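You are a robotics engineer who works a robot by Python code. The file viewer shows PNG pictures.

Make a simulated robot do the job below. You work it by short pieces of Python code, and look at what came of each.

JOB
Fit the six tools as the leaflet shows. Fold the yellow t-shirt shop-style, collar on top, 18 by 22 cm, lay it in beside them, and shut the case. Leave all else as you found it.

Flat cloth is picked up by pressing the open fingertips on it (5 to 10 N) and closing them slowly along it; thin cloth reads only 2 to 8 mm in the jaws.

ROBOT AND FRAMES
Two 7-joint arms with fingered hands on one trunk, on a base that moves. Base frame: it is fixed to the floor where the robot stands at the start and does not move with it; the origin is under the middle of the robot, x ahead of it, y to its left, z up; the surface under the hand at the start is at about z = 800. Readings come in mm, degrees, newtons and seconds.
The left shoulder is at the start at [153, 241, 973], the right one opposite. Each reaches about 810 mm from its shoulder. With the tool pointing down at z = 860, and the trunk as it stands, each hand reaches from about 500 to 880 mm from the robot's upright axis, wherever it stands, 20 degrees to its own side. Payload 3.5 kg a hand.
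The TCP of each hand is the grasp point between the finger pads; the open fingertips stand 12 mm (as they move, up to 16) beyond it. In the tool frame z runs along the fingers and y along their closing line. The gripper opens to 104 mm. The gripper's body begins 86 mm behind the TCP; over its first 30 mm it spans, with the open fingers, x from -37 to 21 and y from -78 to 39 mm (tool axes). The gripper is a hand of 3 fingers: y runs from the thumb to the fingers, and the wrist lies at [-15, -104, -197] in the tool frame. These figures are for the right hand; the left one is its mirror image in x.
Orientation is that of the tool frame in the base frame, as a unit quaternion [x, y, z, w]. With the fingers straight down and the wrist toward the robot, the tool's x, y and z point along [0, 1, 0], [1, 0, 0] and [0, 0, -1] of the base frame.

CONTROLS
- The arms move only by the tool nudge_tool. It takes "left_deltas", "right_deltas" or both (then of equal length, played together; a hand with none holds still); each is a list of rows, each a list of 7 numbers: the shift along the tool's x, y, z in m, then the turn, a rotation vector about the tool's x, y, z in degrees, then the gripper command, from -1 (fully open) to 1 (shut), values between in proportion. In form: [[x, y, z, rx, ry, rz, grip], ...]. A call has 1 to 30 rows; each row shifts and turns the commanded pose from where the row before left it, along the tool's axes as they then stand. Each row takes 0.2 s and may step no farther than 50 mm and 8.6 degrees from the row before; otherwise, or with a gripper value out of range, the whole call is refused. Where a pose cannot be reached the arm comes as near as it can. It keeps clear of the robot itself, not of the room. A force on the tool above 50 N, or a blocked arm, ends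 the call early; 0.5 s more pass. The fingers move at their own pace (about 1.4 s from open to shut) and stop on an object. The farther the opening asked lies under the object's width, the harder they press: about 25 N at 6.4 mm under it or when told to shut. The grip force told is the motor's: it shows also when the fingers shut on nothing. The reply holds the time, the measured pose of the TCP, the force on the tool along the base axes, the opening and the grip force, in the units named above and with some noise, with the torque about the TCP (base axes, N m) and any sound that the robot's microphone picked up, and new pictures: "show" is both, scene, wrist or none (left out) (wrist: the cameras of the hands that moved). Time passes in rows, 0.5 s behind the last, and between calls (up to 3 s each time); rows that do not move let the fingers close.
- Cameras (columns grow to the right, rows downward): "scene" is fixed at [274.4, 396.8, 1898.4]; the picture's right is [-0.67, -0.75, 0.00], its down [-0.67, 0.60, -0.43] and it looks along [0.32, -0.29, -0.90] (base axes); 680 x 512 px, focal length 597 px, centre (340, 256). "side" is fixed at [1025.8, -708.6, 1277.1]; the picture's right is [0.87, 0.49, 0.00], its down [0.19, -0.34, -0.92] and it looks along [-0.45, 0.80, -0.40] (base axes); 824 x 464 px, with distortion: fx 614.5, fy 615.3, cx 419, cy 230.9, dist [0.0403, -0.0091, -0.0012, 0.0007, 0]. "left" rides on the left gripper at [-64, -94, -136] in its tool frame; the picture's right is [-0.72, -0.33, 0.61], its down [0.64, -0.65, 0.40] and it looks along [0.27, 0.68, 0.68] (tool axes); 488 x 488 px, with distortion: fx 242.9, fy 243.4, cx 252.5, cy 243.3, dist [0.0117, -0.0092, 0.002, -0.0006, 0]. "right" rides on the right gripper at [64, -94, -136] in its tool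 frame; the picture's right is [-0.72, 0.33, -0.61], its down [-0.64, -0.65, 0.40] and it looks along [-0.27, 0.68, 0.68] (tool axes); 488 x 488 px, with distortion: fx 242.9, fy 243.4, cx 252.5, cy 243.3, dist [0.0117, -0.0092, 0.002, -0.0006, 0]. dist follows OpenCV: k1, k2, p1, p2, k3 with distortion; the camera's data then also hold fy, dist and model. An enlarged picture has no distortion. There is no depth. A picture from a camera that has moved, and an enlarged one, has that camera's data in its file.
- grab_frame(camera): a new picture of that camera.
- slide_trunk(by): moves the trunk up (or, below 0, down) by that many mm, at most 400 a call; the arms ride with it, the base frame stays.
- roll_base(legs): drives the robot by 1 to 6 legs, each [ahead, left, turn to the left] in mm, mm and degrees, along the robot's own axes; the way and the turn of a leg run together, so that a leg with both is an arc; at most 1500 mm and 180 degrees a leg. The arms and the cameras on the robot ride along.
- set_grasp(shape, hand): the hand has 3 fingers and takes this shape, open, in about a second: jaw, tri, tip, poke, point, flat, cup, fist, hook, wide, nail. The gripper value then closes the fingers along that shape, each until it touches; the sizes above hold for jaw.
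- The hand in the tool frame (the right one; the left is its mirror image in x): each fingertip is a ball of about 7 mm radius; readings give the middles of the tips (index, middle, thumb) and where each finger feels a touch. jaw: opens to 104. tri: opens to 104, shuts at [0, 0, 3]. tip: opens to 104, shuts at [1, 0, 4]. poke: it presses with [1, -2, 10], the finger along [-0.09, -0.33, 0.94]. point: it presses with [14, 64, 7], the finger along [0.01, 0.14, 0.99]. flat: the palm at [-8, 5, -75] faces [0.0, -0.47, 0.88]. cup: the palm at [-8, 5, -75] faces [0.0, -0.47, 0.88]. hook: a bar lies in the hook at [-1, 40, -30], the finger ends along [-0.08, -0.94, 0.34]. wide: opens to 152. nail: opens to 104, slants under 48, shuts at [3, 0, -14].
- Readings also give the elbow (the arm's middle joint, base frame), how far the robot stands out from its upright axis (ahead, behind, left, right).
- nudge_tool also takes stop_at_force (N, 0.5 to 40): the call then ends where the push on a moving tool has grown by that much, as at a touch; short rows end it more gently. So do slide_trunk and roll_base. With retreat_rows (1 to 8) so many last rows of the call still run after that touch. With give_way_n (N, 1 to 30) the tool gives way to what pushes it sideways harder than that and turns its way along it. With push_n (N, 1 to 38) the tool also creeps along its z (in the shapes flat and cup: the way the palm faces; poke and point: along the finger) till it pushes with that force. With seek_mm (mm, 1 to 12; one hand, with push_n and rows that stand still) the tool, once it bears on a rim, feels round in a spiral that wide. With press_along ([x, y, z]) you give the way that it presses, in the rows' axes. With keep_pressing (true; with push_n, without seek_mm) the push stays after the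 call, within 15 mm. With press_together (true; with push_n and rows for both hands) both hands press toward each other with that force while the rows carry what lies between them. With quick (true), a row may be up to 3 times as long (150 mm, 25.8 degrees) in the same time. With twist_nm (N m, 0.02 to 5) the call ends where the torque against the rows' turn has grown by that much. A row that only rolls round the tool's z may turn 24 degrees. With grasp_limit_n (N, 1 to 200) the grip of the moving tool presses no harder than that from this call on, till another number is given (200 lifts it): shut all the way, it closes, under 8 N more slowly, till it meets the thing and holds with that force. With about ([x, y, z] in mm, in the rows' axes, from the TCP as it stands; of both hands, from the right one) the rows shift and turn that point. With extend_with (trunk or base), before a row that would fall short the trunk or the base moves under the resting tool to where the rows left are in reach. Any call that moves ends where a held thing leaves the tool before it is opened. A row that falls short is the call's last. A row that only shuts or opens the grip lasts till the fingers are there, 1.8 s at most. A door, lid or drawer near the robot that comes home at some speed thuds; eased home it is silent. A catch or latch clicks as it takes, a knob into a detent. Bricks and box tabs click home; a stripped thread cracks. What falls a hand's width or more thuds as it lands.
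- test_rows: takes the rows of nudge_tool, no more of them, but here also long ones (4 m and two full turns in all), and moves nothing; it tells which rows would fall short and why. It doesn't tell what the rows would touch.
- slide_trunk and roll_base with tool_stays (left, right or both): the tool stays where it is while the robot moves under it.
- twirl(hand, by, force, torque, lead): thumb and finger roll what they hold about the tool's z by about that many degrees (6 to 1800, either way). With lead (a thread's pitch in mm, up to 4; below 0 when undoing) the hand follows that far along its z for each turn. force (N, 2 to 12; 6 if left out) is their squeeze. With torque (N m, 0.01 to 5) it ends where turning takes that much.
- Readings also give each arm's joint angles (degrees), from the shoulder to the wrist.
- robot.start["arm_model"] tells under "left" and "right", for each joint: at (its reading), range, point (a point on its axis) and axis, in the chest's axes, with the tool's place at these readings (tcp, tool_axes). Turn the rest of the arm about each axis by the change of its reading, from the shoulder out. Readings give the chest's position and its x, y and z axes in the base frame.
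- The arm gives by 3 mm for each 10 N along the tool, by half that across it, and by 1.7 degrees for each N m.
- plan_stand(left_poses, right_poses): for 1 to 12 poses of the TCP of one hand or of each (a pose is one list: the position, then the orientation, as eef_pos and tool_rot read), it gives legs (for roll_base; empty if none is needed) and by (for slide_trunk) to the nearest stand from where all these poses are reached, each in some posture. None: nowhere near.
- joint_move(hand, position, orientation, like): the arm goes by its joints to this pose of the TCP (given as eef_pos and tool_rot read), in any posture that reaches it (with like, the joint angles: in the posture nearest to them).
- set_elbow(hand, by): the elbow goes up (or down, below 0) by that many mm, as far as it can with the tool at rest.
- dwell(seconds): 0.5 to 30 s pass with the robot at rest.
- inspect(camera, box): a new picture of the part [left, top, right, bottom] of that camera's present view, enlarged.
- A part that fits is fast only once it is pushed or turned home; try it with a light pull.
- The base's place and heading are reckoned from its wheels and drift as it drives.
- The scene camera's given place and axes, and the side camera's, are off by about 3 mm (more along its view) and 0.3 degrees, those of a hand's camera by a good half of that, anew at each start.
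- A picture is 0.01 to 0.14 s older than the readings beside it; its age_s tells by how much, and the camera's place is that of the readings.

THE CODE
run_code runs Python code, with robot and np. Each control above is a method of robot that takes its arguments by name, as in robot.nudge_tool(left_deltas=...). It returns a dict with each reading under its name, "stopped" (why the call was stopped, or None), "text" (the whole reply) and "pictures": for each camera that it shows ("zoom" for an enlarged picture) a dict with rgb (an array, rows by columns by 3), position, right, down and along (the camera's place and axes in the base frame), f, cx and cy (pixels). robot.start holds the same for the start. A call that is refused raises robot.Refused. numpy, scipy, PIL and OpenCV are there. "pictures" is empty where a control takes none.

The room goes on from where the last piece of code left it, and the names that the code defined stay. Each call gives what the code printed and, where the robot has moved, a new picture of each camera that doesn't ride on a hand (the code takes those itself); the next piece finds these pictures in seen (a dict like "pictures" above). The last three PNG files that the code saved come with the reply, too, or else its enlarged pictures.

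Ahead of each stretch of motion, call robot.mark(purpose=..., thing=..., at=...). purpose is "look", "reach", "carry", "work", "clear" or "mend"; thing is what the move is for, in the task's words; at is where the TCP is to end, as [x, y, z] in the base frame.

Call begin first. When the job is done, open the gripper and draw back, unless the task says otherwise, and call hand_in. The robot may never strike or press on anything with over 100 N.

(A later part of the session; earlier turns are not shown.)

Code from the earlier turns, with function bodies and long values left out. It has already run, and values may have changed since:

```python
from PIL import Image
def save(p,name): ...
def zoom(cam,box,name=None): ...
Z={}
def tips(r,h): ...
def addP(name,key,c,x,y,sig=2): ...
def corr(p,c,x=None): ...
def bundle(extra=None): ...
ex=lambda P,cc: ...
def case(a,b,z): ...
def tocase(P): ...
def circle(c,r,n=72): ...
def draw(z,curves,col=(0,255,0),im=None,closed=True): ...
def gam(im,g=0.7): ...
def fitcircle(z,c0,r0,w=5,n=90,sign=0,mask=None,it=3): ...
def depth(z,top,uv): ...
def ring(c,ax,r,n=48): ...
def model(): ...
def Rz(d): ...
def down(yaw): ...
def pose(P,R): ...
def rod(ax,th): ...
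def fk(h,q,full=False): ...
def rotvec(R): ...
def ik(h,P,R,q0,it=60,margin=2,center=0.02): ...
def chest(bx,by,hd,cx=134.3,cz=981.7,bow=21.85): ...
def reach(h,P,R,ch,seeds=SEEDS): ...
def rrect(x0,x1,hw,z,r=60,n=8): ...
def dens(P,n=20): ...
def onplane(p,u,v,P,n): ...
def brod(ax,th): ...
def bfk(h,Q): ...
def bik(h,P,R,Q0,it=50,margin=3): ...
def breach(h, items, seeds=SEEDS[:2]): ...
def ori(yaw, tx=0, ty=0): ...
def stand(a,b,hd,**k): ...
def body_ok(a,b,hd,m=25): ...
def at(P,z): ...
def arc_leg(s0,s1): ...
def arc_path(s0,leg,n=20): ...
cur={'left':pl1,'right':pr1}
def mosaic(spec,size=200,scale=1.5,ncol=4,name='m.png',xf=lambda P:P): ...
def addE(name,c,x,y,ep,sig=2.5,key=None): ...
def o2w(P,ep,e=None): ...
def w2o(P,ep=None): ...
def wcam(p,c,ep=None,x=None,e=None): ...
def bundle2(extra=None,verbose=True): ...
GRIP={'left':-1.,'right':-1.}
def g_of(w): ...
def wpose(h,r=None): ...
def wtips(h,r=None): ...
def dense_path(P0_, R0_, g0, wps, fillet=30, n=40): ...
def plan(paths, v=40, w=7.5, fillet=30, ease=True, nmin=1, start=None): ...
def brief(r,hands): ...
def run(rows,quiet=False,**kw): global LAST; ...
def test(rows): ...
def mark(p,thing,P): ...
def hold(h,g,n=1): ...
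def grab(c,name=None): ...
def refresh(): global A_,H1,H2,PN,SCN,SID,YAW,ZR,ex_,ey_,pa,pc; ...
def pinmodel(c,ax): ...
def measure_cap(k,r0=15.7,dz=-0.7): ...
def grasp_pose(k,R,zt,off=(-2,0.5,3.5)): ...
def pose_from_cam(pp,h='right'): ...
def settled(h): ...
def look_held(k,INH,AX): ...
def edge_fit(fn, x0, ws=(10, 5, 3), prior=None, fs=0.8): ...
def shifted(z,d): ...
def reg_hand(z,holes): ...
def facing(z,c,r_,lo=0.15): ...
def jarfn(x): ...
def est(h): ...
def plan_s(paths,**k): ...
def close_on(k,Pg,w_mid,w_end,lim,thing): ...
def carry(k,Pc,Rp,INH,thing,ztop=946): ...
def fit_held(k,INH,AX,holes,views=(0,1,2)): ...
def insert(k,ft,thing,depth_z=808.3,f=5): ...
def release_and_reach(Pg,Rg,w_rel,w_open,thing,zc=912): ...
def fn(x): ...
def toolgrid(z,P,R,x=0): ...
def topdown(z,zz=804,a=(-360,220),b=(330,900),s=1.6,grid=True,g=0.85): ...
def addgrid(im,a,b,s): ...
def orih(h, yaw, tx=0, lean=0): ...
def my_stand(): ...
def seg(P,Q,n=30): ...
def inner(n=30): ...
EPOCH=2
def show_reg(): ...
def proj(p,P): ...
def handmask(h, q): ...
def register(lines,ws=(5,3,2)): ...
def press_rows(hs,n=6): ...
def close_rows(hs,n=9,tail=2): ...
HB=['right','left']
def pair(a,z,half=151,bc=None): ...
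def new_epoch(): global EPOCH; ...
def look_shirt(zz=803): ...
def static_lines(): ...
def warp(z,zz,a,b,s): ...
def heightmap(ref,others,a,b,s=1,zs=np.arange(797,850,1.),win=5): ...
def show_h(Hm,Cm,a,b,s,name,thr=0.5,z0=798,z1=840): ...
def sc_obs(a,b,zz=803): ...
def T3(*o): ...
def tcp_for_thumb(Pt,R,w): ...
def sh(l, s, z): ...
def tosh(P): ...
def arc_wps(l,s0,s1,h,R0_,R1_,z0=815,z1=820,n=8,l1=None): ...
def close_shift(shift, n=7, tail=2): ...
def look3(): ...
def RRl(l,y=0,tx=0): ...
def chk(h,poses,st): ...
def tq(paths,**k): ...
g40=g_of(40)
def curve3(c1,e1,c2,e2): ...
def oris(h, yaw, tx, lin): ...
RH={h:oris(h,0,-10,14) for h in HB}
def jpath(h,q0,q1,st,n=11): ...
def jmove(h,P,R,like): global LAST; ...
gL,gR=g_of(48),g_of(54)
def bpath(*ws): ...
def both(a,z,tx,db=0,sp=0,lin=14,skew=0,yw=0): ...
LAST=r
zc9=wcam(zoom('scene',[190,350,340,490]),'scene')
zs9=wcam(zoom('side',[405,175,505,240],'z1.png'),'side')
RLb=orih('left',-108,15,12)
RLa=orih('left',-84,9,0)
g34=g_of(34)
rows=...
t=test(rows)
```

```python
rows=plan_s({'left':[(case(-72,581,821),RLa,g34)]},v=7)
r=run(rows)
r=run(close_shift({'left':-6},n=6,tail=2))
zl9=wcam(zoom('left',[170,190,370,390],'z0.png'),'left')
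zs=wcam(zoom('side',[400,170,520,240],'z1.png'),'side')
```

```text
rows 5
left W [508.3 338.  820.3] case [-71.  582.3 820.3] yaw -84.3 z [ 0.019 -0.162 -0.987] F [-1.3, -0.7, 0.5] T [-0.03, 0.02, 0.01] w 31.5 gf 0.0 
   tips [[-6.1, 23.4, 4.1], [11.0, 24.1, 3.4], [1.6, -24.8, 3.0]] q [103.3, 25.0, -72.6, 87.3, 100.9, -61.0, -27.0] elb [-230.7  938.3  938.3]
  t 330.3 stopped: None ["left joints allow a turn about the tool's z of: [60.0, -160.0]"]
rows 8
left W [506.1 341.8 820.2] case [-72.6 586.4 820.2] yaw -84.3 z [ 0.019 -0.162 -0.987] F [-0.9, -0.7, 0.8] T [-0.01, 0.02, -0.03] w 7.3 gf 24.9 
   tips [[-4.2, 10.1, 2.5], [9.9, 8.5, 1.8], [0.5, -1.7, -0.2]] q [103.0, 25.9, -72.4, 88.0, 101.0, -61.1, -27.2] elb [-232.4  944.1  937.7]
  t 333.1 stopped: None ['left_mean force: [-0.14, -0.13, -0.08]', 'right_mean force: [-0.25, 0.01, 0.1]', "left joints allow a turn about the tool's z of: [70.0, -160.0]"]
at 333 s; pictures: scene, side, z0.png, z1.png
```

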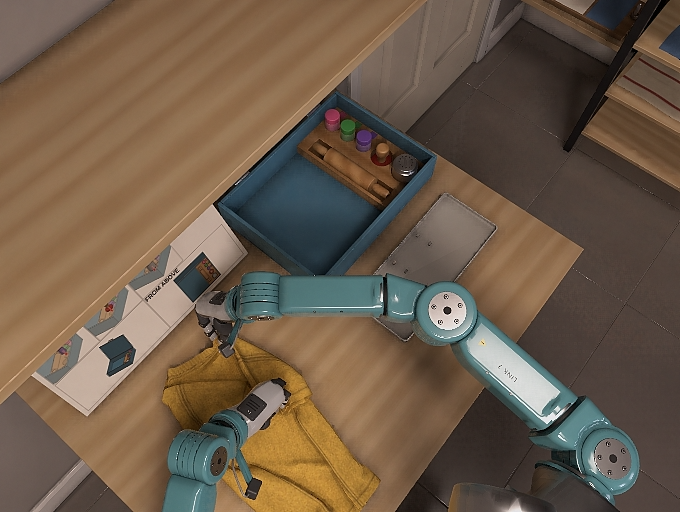

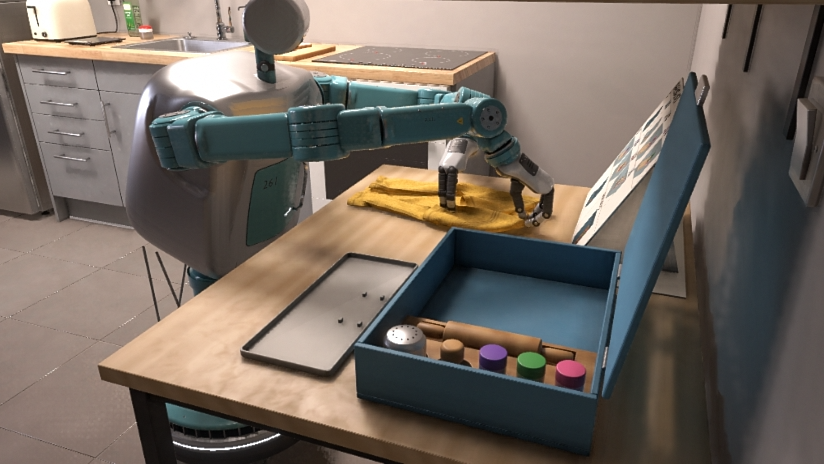

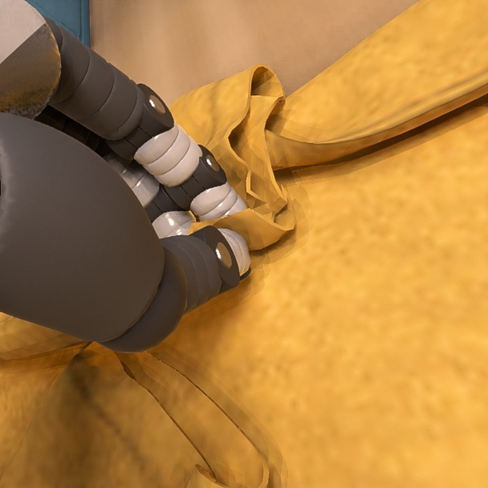

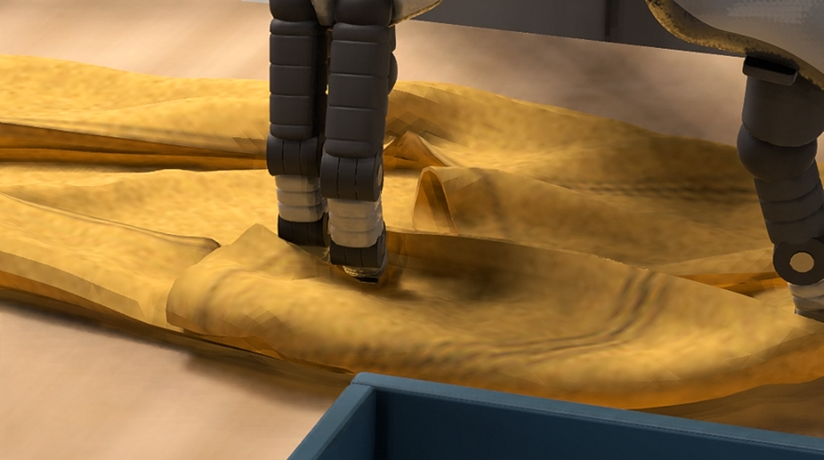

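```python
for h in HB:
    P,R=est(h); print(h,tocase(P),LAST[h+'_width'],LAST[h+'_gripper_force'],GRIP[h])
print(LAST.get('time'),EPOCH,my_stand())
RLb=orih('left',-108,15,12)
wpS=[(case(-70,592,850),RLa,1),(case(-52,628,872),orih('left',-94,13,5),1),(case(-30,660,858),orih('left',-104,15,10),1)]
rows=plan_s({'left':wpS},v=13,fillet=15)
t=test(rows)
```

```text
right [ 91.2 558.1 832.5] 1.1 11.0 1.0
left [-73.  587.  820.1] 7.3 24.9 1.0
333.1 5 (np.float64(-669.3), np.float64(599.3), np.float64(-0.04555231124268566))
test 11 rows: every row is in reach
left fingertips at the last pose, as now bent (base frame): [[516.0, 414.0, 857.0], [532.0, 416.0, 860.0], [521.0, 427.0, 857.0]]
at 333 s; pictures: scene, side
```

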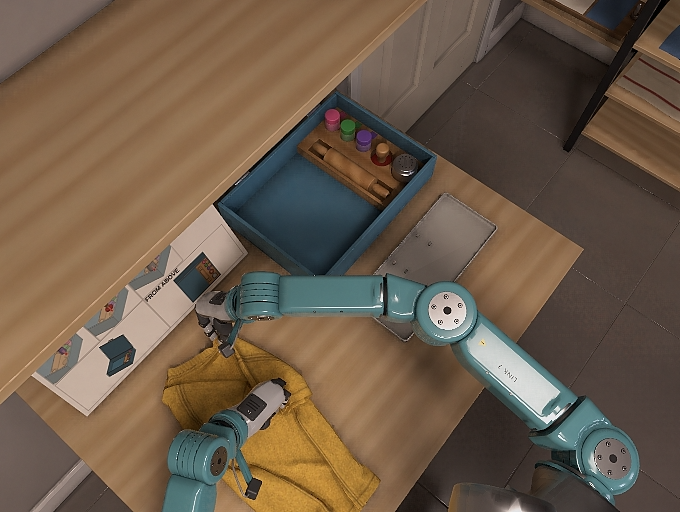

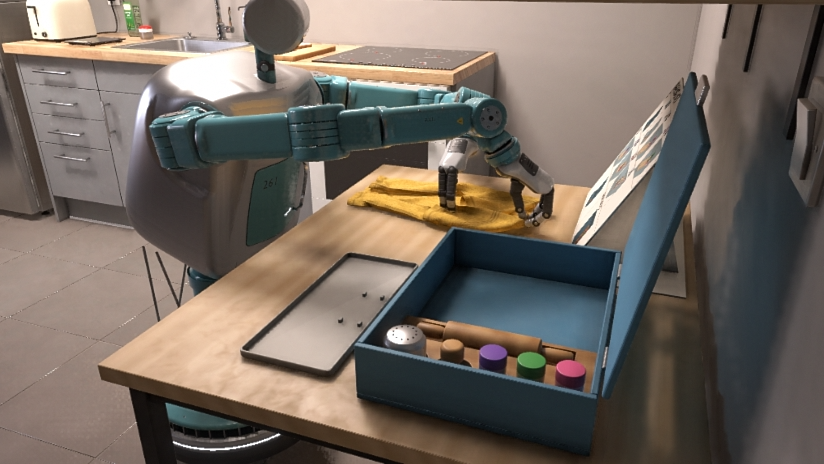

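```python
mark('mend','yellow t-shirt, right sleeve',case(-20,672,834))
r=run(rows)
look3()
```

```text
rows 11
left W [536.7 422.  858.2] case [-30.1 661.  858.2] yaw -103.4 z [ 0.11  -0.28  -0.954] F [-0.3, -1.0, -0.8] T [0.03, 0.01, 0.01] w 6.4 gf 24.7 
   tips [[-4.2, 10.1, 2.5], [11.0, 8.3, 2.3], [0.5, -1.7, -0.2]] q [102.2, 28.2, -62.2, 71.8, 115.6, -76.2, -64.6] elb [-236.3  957.6  938.6]
  t 335.8 stopped: None ["left joints allow a turn about the tool's z of: [60.0, -240.0]"]
at 336 s; pictures: scene, side, z1.png, z2.png, z0.png
```

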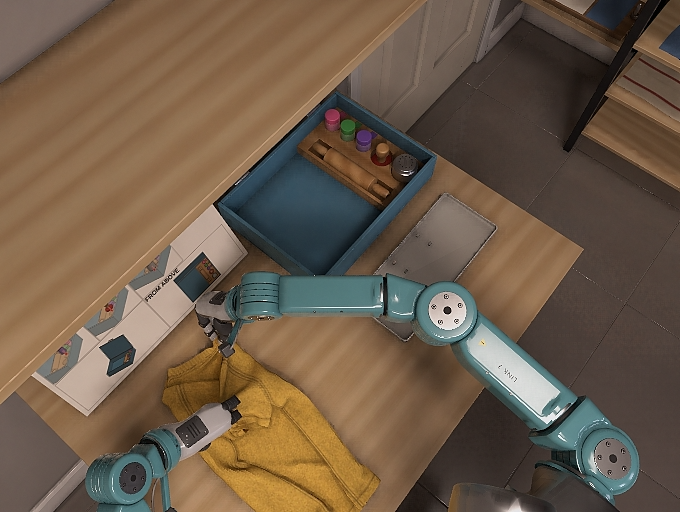

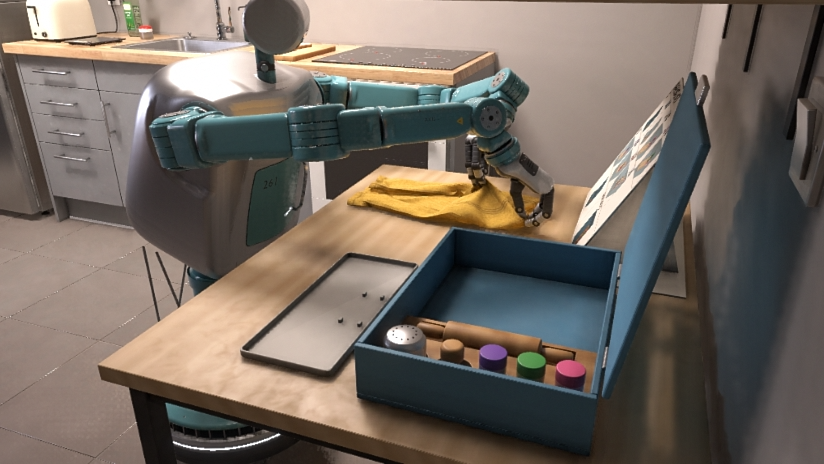

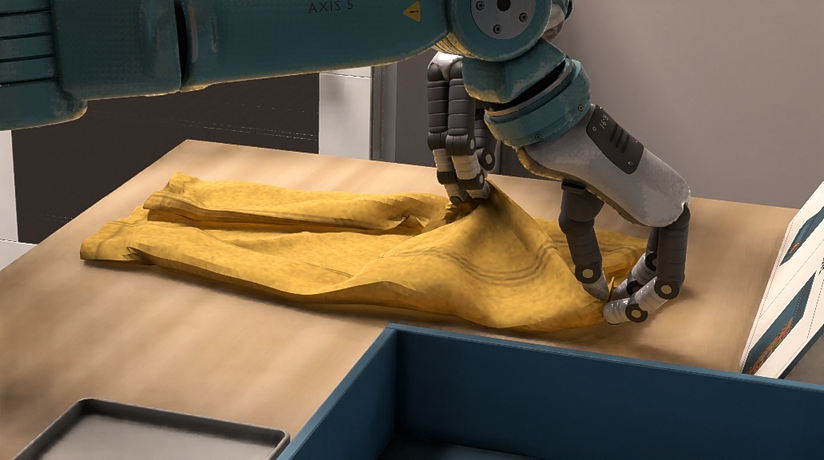

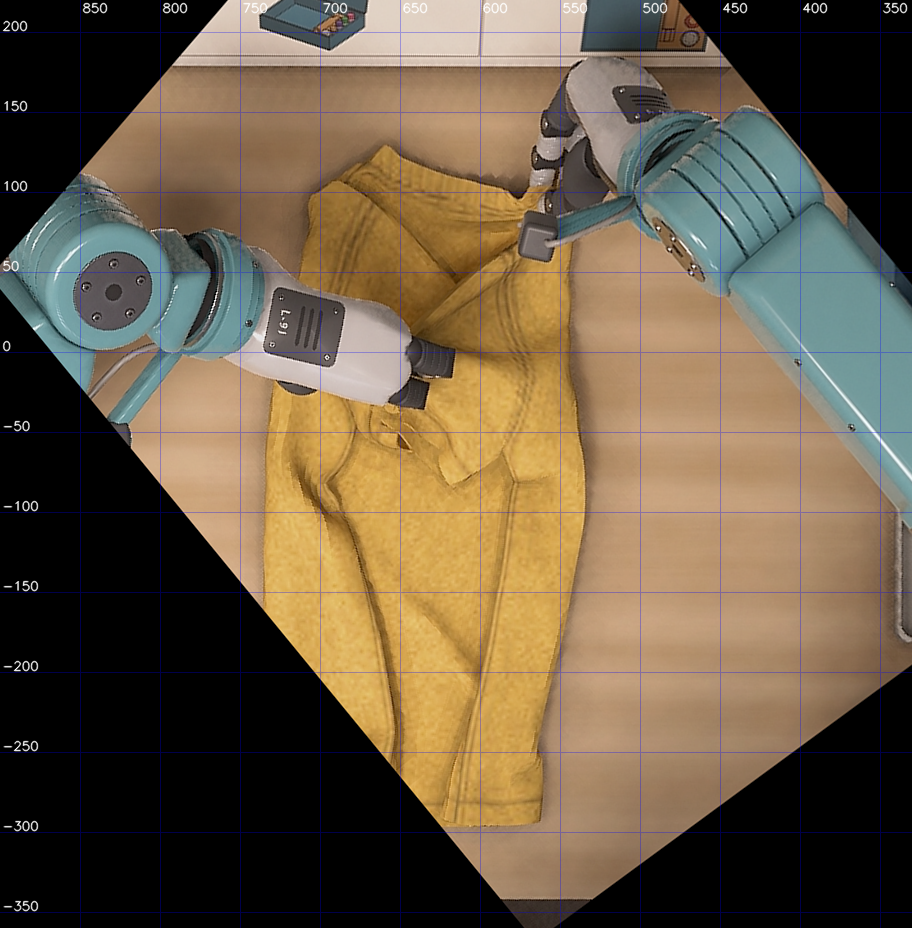

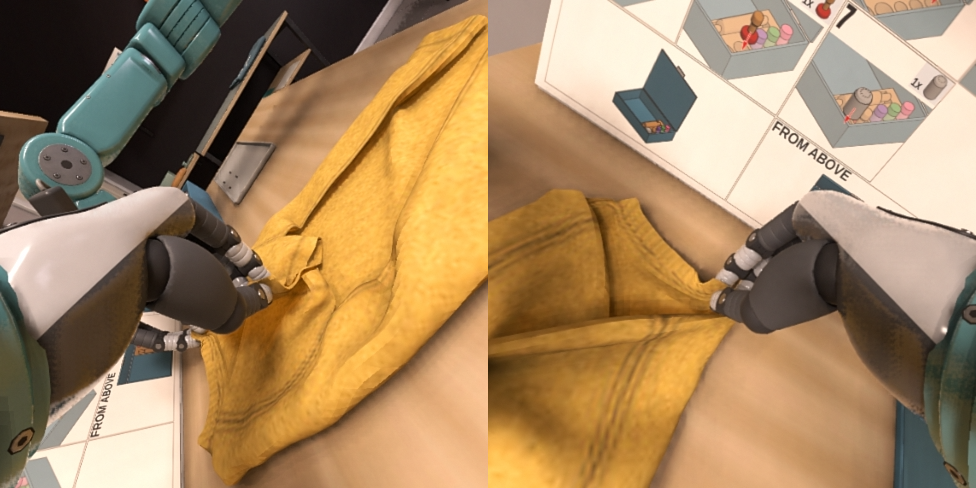

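```python
rows=plan_s({'left':[(case(-20,673,848),RLb,1),(case(-16,678,834),RLb,1)]},v=9,fillet=8)
r=run(rows,quiet=True)
r=run({'left_deltas':[[0,0,-0.001,0,0,0,float(g)] for g in np.linspace(1,g_of(24),5)[1:]]},quiet=True)
RLn=orih('left',-80,-8,0)
rows=plan_s({'left':[(case(-20,682,866),RLb,g_of(26)),(case(-70,705,874),orih('left',-88,0,3),g34),(case(-100,700,858),RLn,g34)]},v=20,fillet=15)
t=test(rows)
if 'every row' in t['text']:
    mark('mend','yellow t-shirt, left flap',case(-100,692,820))
    r=run(rows)
    zl9=wcam(zoom('left',[150,150,410,410],'z0.png'),'left')
    Z['sc2']=wcam(zoom('scene',[95,272,415,512]),'scene'); Image.fromarray(topdown(Z['sc2'],810)).save('z2.png')
    zs9=wcam(zoom('side',[400,150,560,240],'z1.png'),'side')
    print(np.array([tocase(p) for p in wtips('left')]))
```

```text
test 8 rows: every row is in reach
left fingertips at the last pose, as now bent (base frame): [[446.0, 433.0, 851.0], [462.0, 438.0, 851.0], [439.0, 471.0, 857.0]]
rows 8
left W [461.6 451.6 858.2] case [-99.7 701.8 858.2] yaw -79.9 z [-0.029  0.139 -0.99 ] F [-0.8, -0.7, -0.2] T [0.01, 0.03, 0.02] w 31.5 gf 0.0 
   tips [[-6.1, 23.6, 4.6], [10.7, 24.1, 3.8], [0.7, -24.6, 3.5]] q [112.4, 36.5, -73.1, 96.2, 102.0, -79.9, -18.9] elb [-254.4  995.9  985.3]
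  t 340.6 stopped: None ["left joints allow a turn about the tool's z of: [100.0, -210.0]"]
[[-101.7  678.4  850.3]
 [ -85.1  680.7  850.9]
 [-103.4  726.4  858.2]]
at 341 s; pictures: scene, side, z0.png, z2.png, z1.png
```

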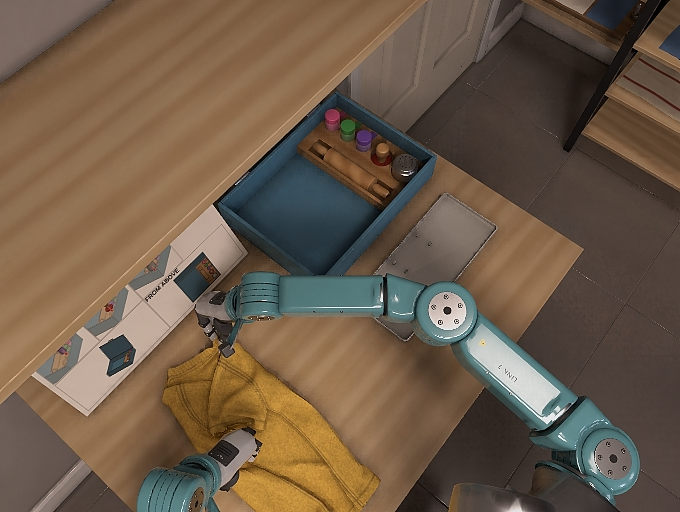

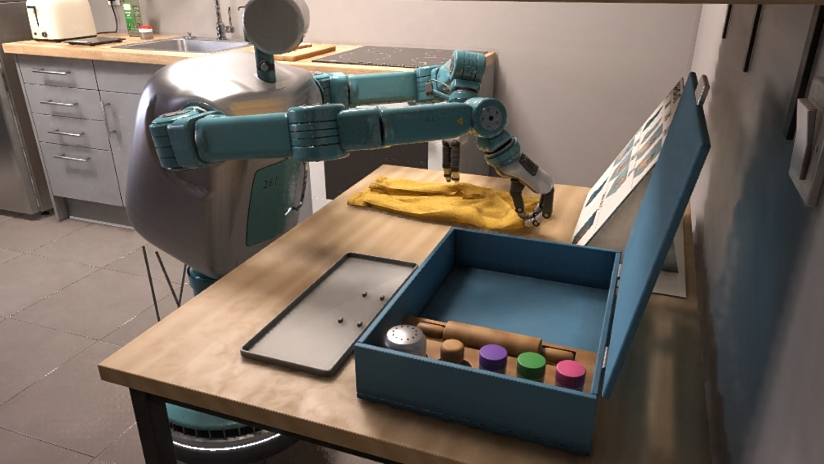

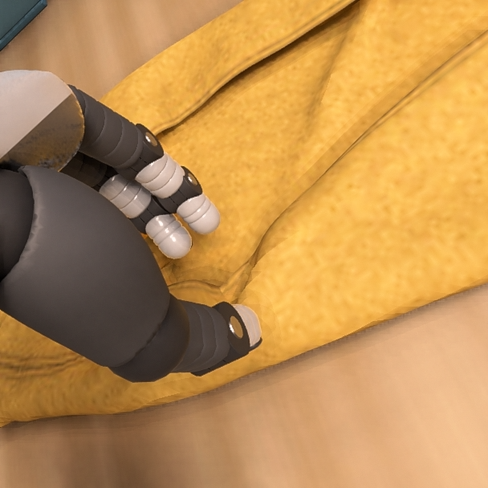

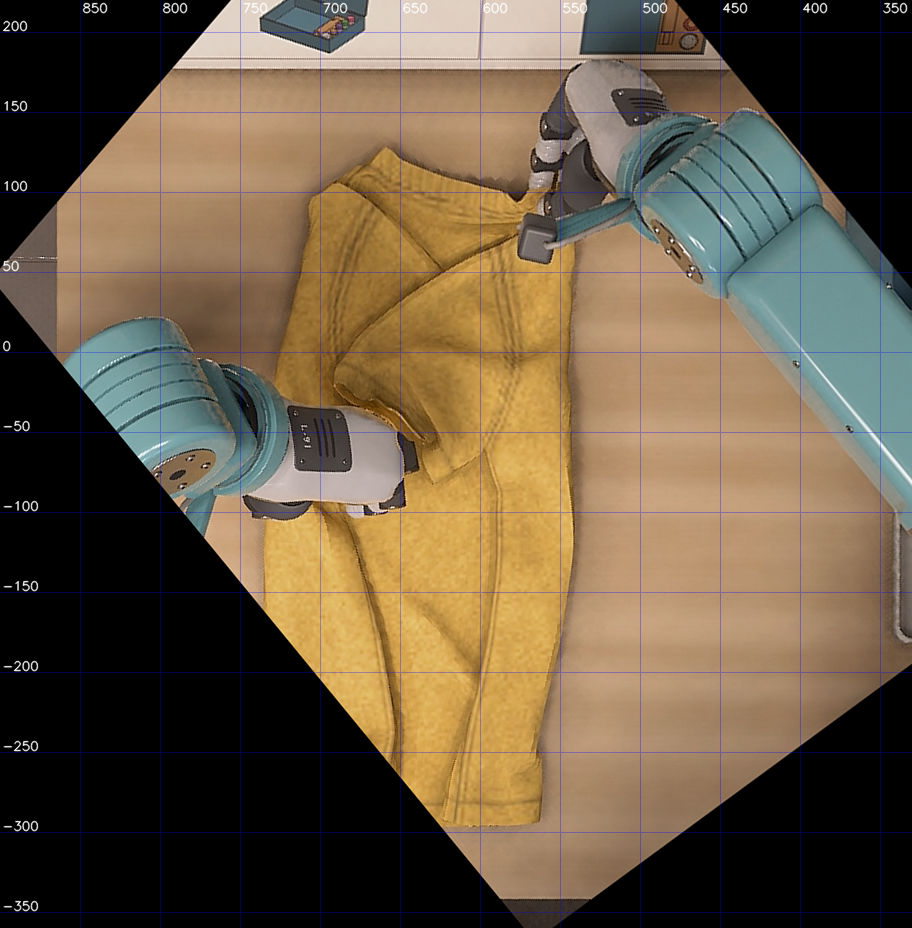

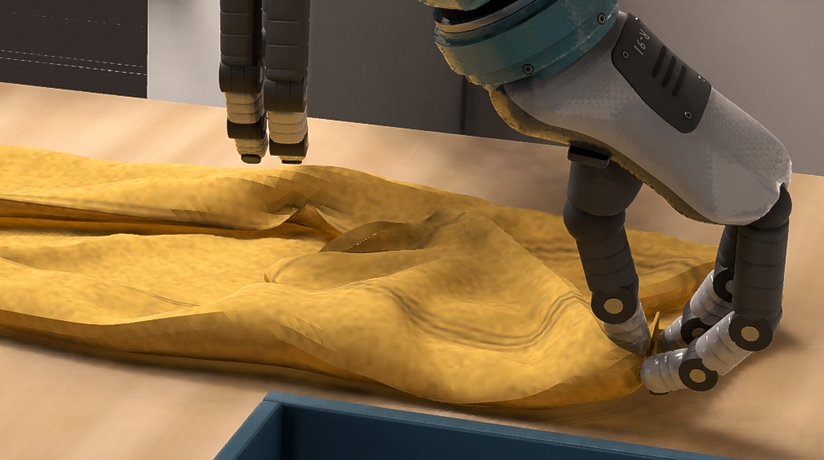

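```python
rows=plan_s({'left':[(case(-103,695,838),RLn,g34),(case(-103,695,822),RLn,g34)]},v=9,fillet=5)
r=run(rows,quiet=True)
r=run(close_shift({'left':5},n=6,tail=2))
zl9=wcam(zoom('left',[170,190,370,390],'z0.png'),'left')
if r['left_width']>1.5:
    rows=plan_s({'left':[(case(-102,684,836),RLn,1),(case(-100,666,834),orih('left',-84,-14,0),1)]},v=7,fillet=8)
    r=run(rows)
zl10=wcam(grab('left'),'left'); Image.fromarray(topdown(zl10,808,a=(-300,40),b=(520,780),s=2.6)).save('z2.png')
zs9=wcam(zoom('side',[380,160,540,250],'z1.png'),'side')
```

```text
rows 8
left W [461.1 439.2 821.4] case [-102.1  689.6  821.4] yaw -80.1 z [-0.023  0.134 -0.991] F [0.0, 0.0, 1.2] T [0.0, 0.0, 0.01] w 4.4 gf 24.7 
   tips [[-1.9, 9.2, 2.8], [11.2, 4.9, 1.4], [1.5, -4.9, 0.9]] q [109.1, 36.4, -75.8, 98.3, 98.7, -75.0, -18.4] elb [-254.4  992.5  968. ]
  t 345.2 stopped: None ['left_mean force: [-0.16, -0.17, 0.6]', 'right_mean force: [-0.16, -0.02, -0.03]', "left joints allow a turn about the tool's z of: [100.0, -200.0]"]
rows 6
left W [465.9 416.4 834.9] case [-100.8  666.3  834.9] yaw -84.2 z [-0.025  0.235 -0.972] F [-0.1, 0.3, -0.3] T [0.02, 0.0, -0.01] w 1.2 gf 24.8 
   tips [[-6.0, 8.7, 3.5], [11.2, 4.1, 2.0], [-1.1, -4.4, 2.1]] q [112.9, 27.8, -77.1, 91.5, 99.2, -81.4, -19.7] elb [-237.3  952.4  987. ]
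  t 346.8 stopped: None ["left joints allow a turn about the tool's z of: [70.0, -200.0]"]
at 347 s; pictures: scene, side, z0.png, z2.png, z1.png
```

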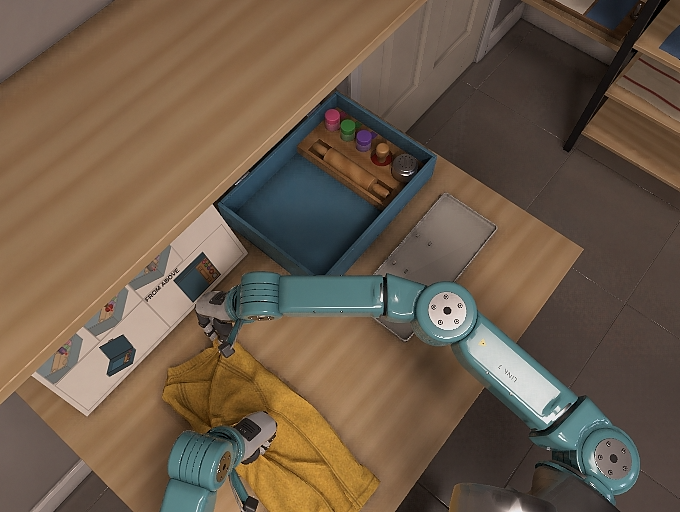

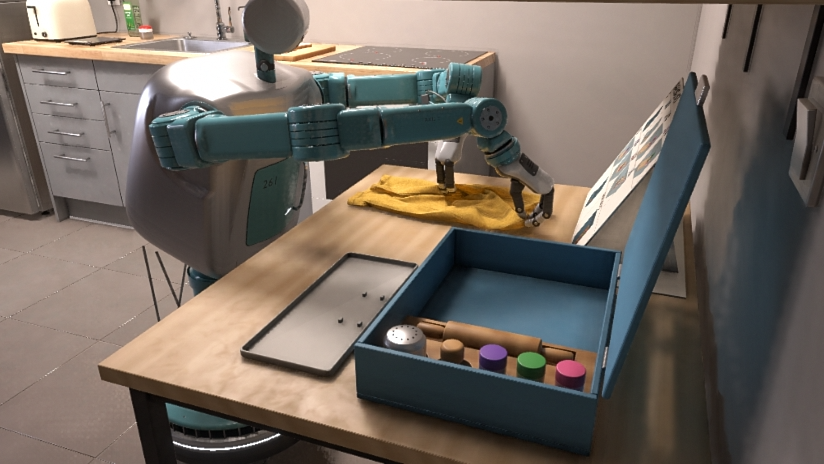

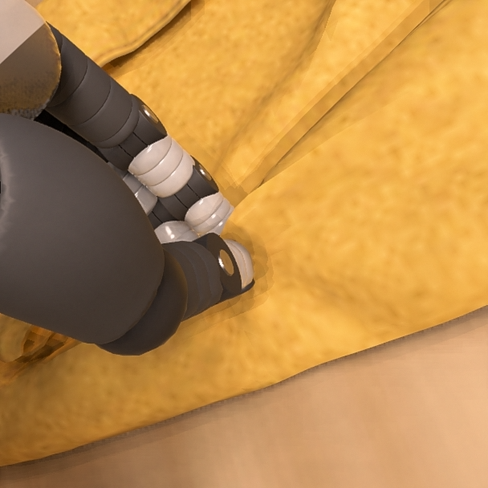

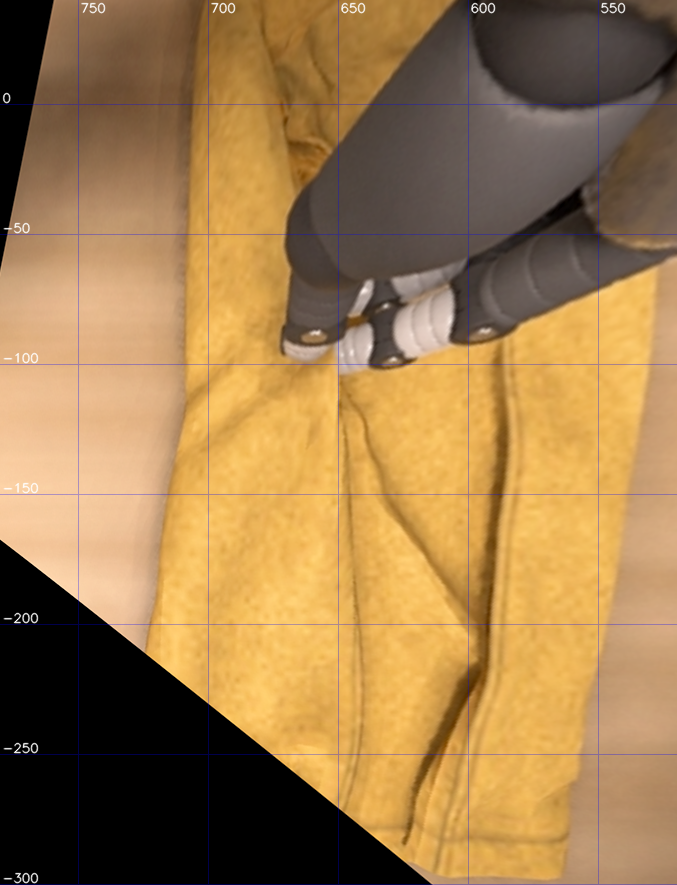

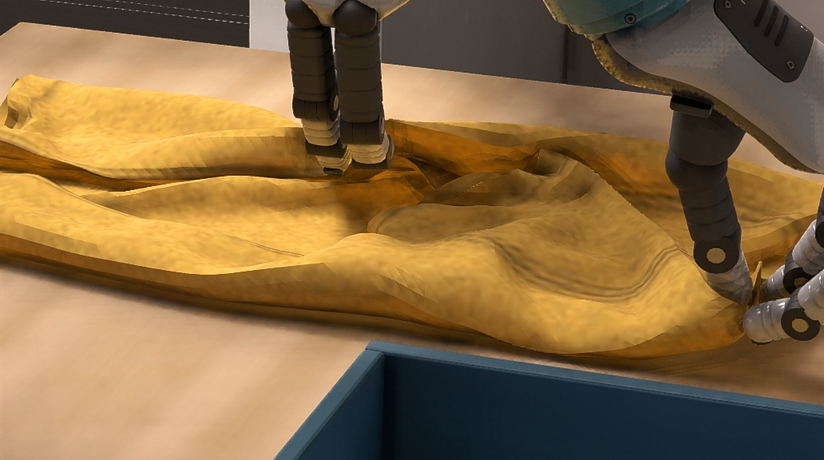

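```python
RLn2=orih('left',-84,-14,0)
rows=plan_s({'left':[(case(-100,665,824),RLn2,1)]},v=7)
r=run(rows,quiet=True)
r=run({'left_deltas':[[0,0,-0.001,0,0,0,float(g)] for g in np.linspace(1,g_of(22),5)[1:]]},quiet=True)
rows=plan_s({'left':[(case(-98,664,862),RLn2,g_of(24)),(case(0,715,885),oris('left',-48,-8,8),g40),(case(88,700,872),oris('left',-8,-10,14),gL),(case(97,690,850),RH['left'],gL)]},v=30,fillet=25)
t=test(rows)
if 'every row' in t['text']:
    mark('reach','yellow t-shirt, left shoulder',case(80,688,815))
    r=run(rows)
    zl8=wcam(zoom('left',[150,170,370,390]),'left'); zr8=wcam(zoom('right',[100,170,350,420]),'right')
    Image.fromarray(np.hstack([zl8['rgb'],zr8['rgb'],topdown(zl8,815,a=(30,152),b=(620,742),s=4)[:488]])).save('z0.png')
    Z['sc2']=wcam(zoom('scene',[95,272,415,512]),'scene'); Image.fromarray(topdown(Z['sc2'],810)).save('z2.png')
    zs=wcam(zoom('side',[400,140,600,255],'z1.png'),'side')
```

```text
test 14 rows: every row is in reach
left fingertips at the last pose, as now bent (base frame): [[660.0, 470.0, 844.0], [657.0, 486.0, 840.0], [623.0, 472.0, 849.0]]
rows 14
left W [658.1 469.5 850.5] case [ 97.2 689.3 850.5] yaw -2.4 z [-0.175 -0.241 -0.955] F [0.8, -0.8, -0.2] T [0.06, -0.03, 0.03] w 46.8 gf 0.1 
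   tips [[-5.6, 29.8, 4.3], [11.2, 31.2, 4.4], [0.0, -31.3, 2.2]] q [117.8, 14.1, -84.0, 46.9, 85.1, -69.5, 37.1] elb [-217.   882.6 1007.7]
  t 352.2 stopped: None ["left joints allow a turn about the tool's z of: [40.0, -30.0]"]
at 352 s; pictures: scene, side, z0.png, z2.png, z1.png
```

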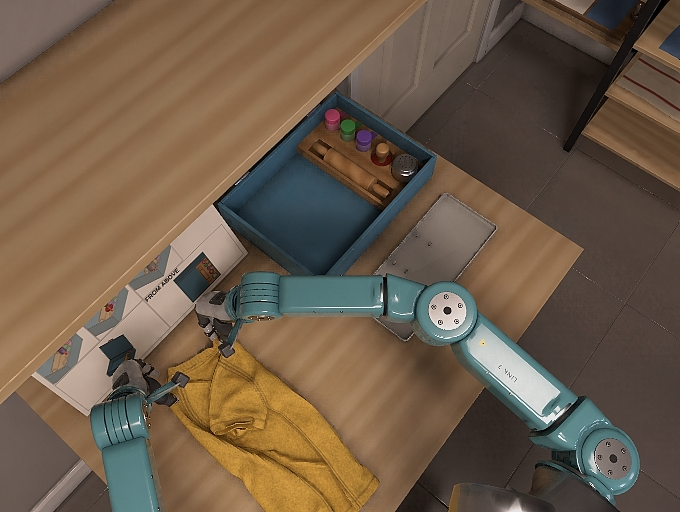

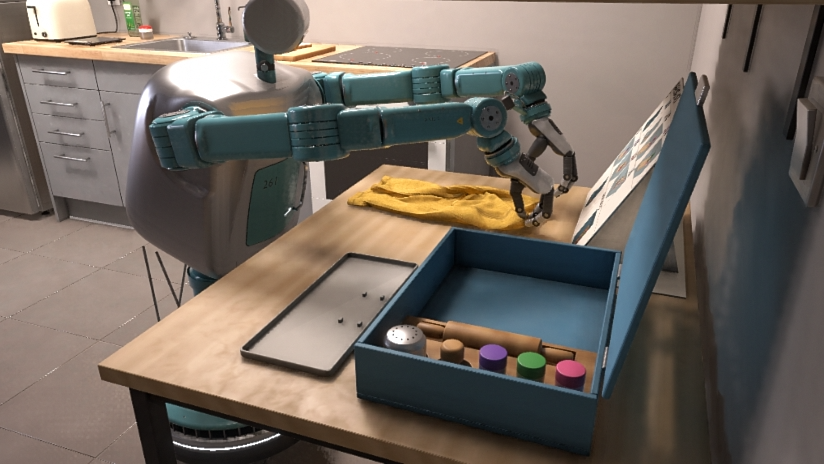

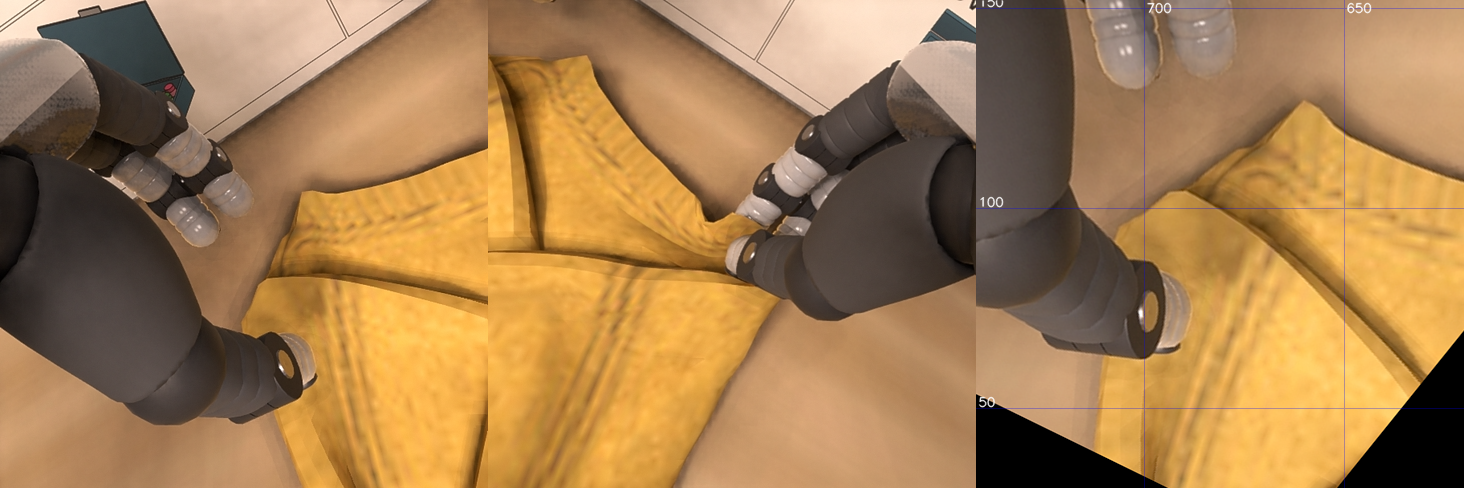

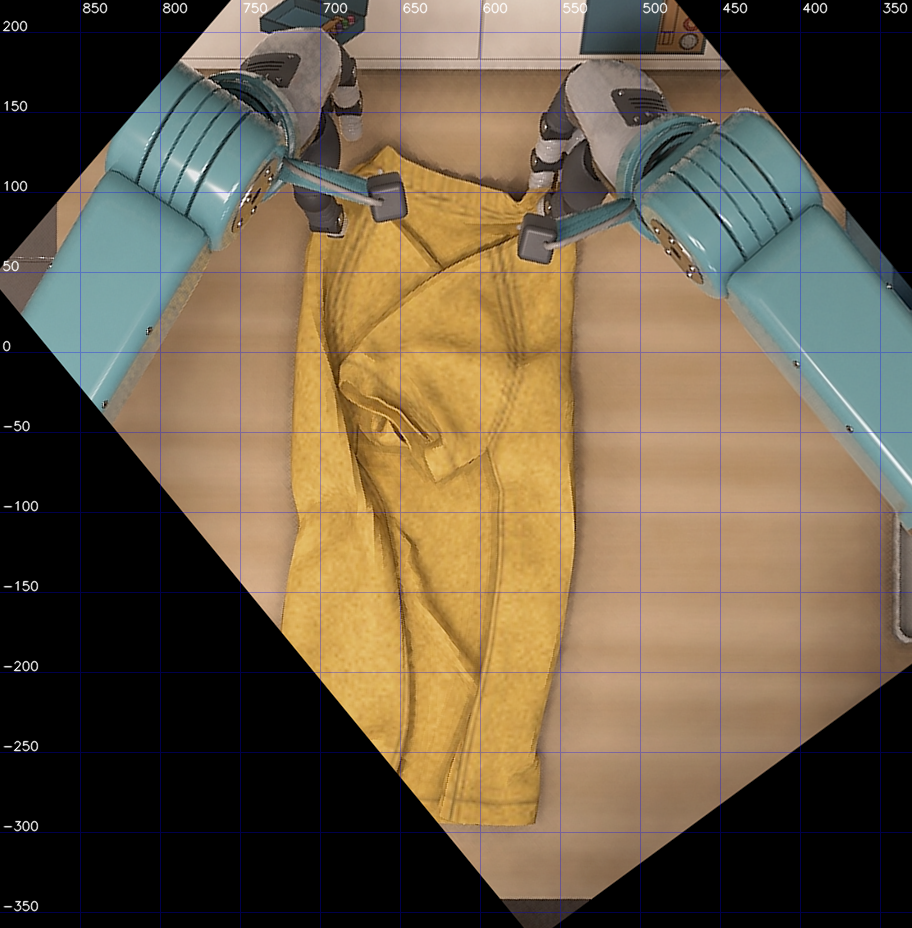

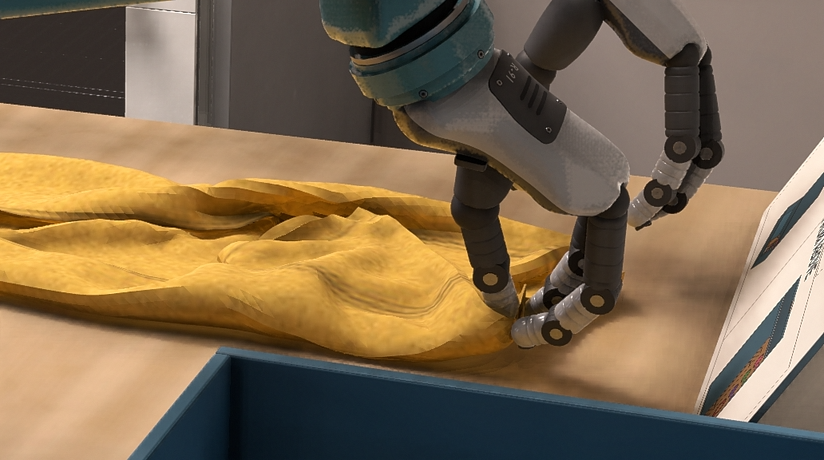

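```python
RLg=oris('left',0,-7,14)
rows=plan_s({'left':[(case(93,688,836),RLg,gL),(case(93,688,822),RLg,gL)]},v=9,fillet=5)
r=run(rows,quiet=True)
r=run(press_rows(['left'],4),push_n=5,quiet=True)
print(np.array([tocase(p) for p in wtips('left')]))
r=run(close_shift({'left':-15},n=9),push_n=4)
zl8=wcam(zoom('left',[150,170,370,390]),'left'); zr8=wcam(zoom('right',[60,170,330,440]),'right')
Image.fromarray(np.hstack([zl8['rgb'],zr8['rgb']])).save('z0.png')
zs=wcam(zoom('side',[470,170,570,250],'z2.png'),'side')
```

```text
[[121.1 681.6 812.1]
 [121.8 698.7 808.4]
 [ 60.6 689.1 819.6]]
rows 11
left W [636.5 464.  813.3] case [ 75.  687.2 813.3] yaw -1.7 z [-0.118 -0.233 -0.965] F [1.2, 0.7, 3.5] T [0.03, -0.04, 0.01] w 8.4 gf 25.3 
   tips [[-3.0, 9.6, 3.1], [10.5, 9.9, 2.5], [-0.3, -4.9, 0.1]] q [114.3, 21.8, -86.3, 65.5, 77.4, -64.7, 49.9] elb [-226.6  921.9  988.9]
  t 357.4 stopped: None ['left_mean force: [0.83, -0.15, 3.89]', 'left_touch: [-, [15.0, 6.1, 10.4], -]', 'right_mean force: [-0.03, 0.19, -0.12]', "left joints allow a turn about the tool's z of: [60.0, -60.0]"]
at 358 s; pictures: scene, side, z0.png, z2.png
```

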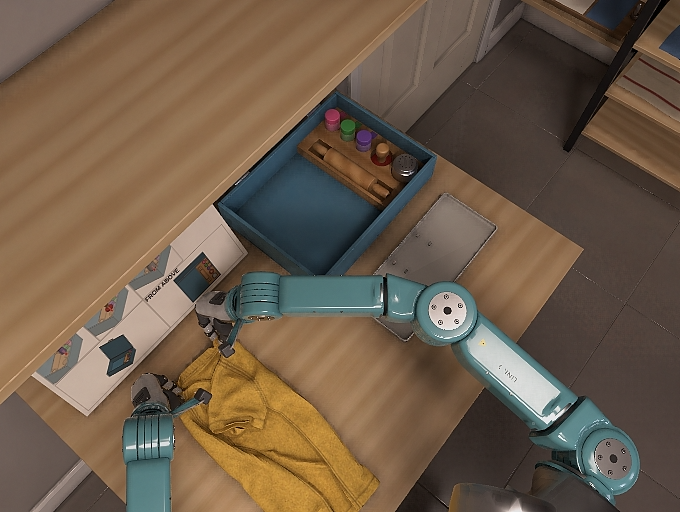

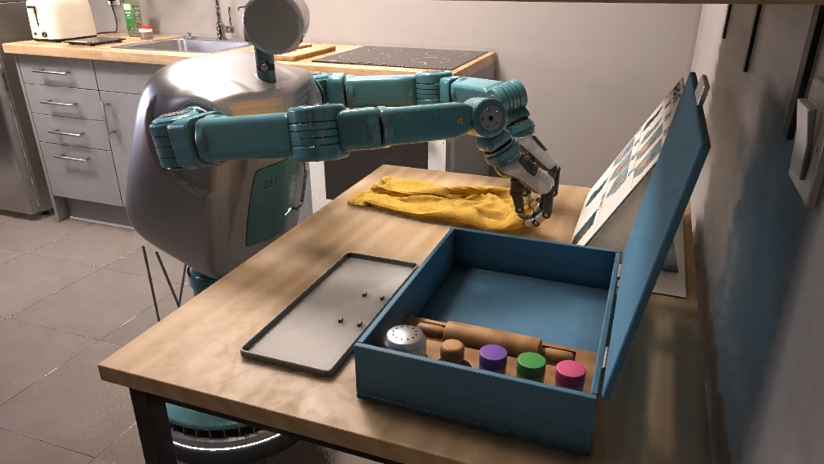

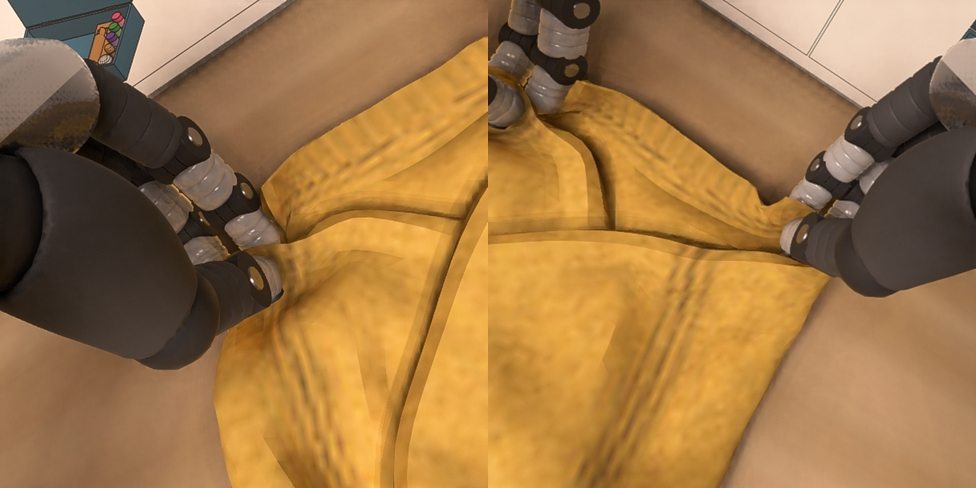

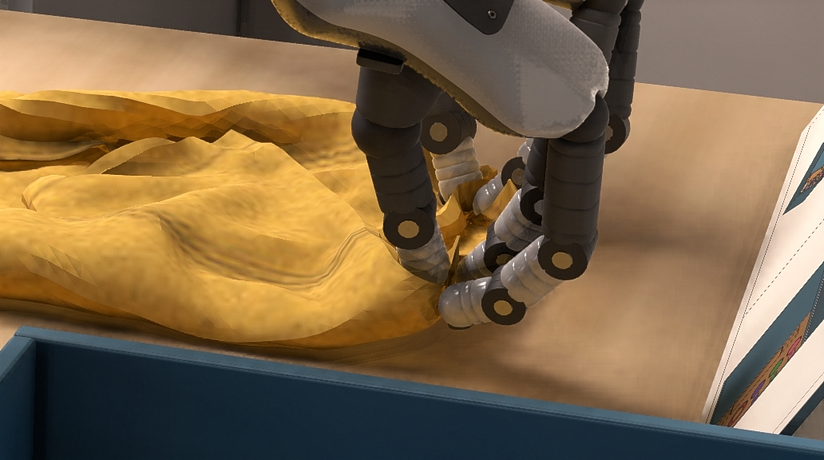

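```python
mark('work','yellow t-shirt, half fold',case(-312,578,836))
w1=both(80,842,-6,0,3); w1['right']=(case(84,558.5,845),oris('right',0,-6,14),1)
rows=plan_s(bpath(w1,both(20,895,8,3,3,lin=16),both(-55,958,21,7,3,lin=18)),v=22,fillet=25)
t=test(rows)
if 'every row' in t['text']:
    r=run(rows)
    if r['stopped'] is None:
        r=robot.roll_base(legs=[[-250,0,0]],tool_stays='both'); LAST=r; print(r['stopped'])
        new_epoch(); brief(r,HB); print(my_stand())
    grab('left');grab('right')
    Image.fromarray(np.hstack([cur['left']['rgb'],cur['right']['rgb']])).save('z0.png')
    zs=wcam(zoom('side',[320,80,580,240],'z1.png'),'side')
    Z['sc2']=wcam(zoom('scene',[150,330,400,512],'z2.png'),'scene')
```

```text
test 11 rows: every row is in reach
left fingertips at the last pose, as now bent (base frame): [[501.0, 449.0, 959.0], [498.0, 468.0, 954.0], [487.0, 452.0, 956.0]]
right fingertips at the last pose, as now bent (base frame): [[520.0, 335.0, 959.0], [521.0, 318.0, 954.0], [506.0, 329.0, 953.0]]
rows 11
right W [527.6 323.5 958.5] case [-54.2 565.1 958.5] yaw -6.6 z [ 0.349  0.292 -0.89 ] F [0.0, -0.6, -0.1] T [-0.02, 0.01, -0.01] w 1.2 gf 11.2 
   tips [[7.1, 9.3, 4.0], [-11.1, 6.8, 2.3], [1.7, -6.3, 1.5]] q [146.6, 29.0, -103.6, 117.5, 58.3, -69.1, 109.8] elb [-281.8  234.8 1124.5]
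left W [506.8 453.8 957.6] case [-54.7 697.  957.6] yaw 7.0 z [ 0.357 -0.296 -0.886] F [-0.7, 0.7, 0.1] T [0.0, 0.0, 0.02] w 5.7 gf 11.5 
   tips [[-6.3, 9.4, 3.1], [11.2, 8.8, 2.9], [-0.8, -4.8, 1.0]] q [127.8, 43.7, -82.8, 123.7, 53.2, -78.5, 94.5] elb [-283.6 1023.7 1042.1]
  t 360.5 stopped: None ["left joints allow a turn about the tool's z of: [230.0, -100.0]", "right joints allow a turn about the tool's z of: [100.0, -50.0]"]
None
right W [527.5 326.2 957.5] case [-53.9 567.8 957.5] yaw -6.5 z [ 0.356  0.289 -0.889] F [-1.1, 0.6, 0.7] T [0.0, 0.04, 0.01] w 1.2 gf 11.1 
   tips [[7.1, 9.3, 4.0], [-11.1, 6.8, 2.3], [1.7, -6.3, 1.5]] q [126.3, -0.8, -97.2, 30.0, 78.4, -43.3, 49.9] elb [-469.   391.6 1044.1]
left W [506.6 455.3 957.5] case [-54.7 698.5 957.5] yaw 7.0 z [ 0.357 -0.292 -0.887] F [0.0, -0.2, -0.2] T [0.03, 0.0, -0.03] w 5.7 gf 11.2 
   tips [[-6.3, 9.4, 3.1], [11.2, 8.8, 2.9], [-0.8, -4.8, 1.0]] q [121.5, 12.2, -81.9, 43.0, 65.1, -48.3, 48.4] elb [-466.9  872.7 1025.2]
  t 366.4 stopped: None []
(np.float64(-920.5), np.float64(596.5), np.float64(-0.1455523112426853))
at 367 s; pictures: scene, side, z0.png, z1.png, z2.png
```

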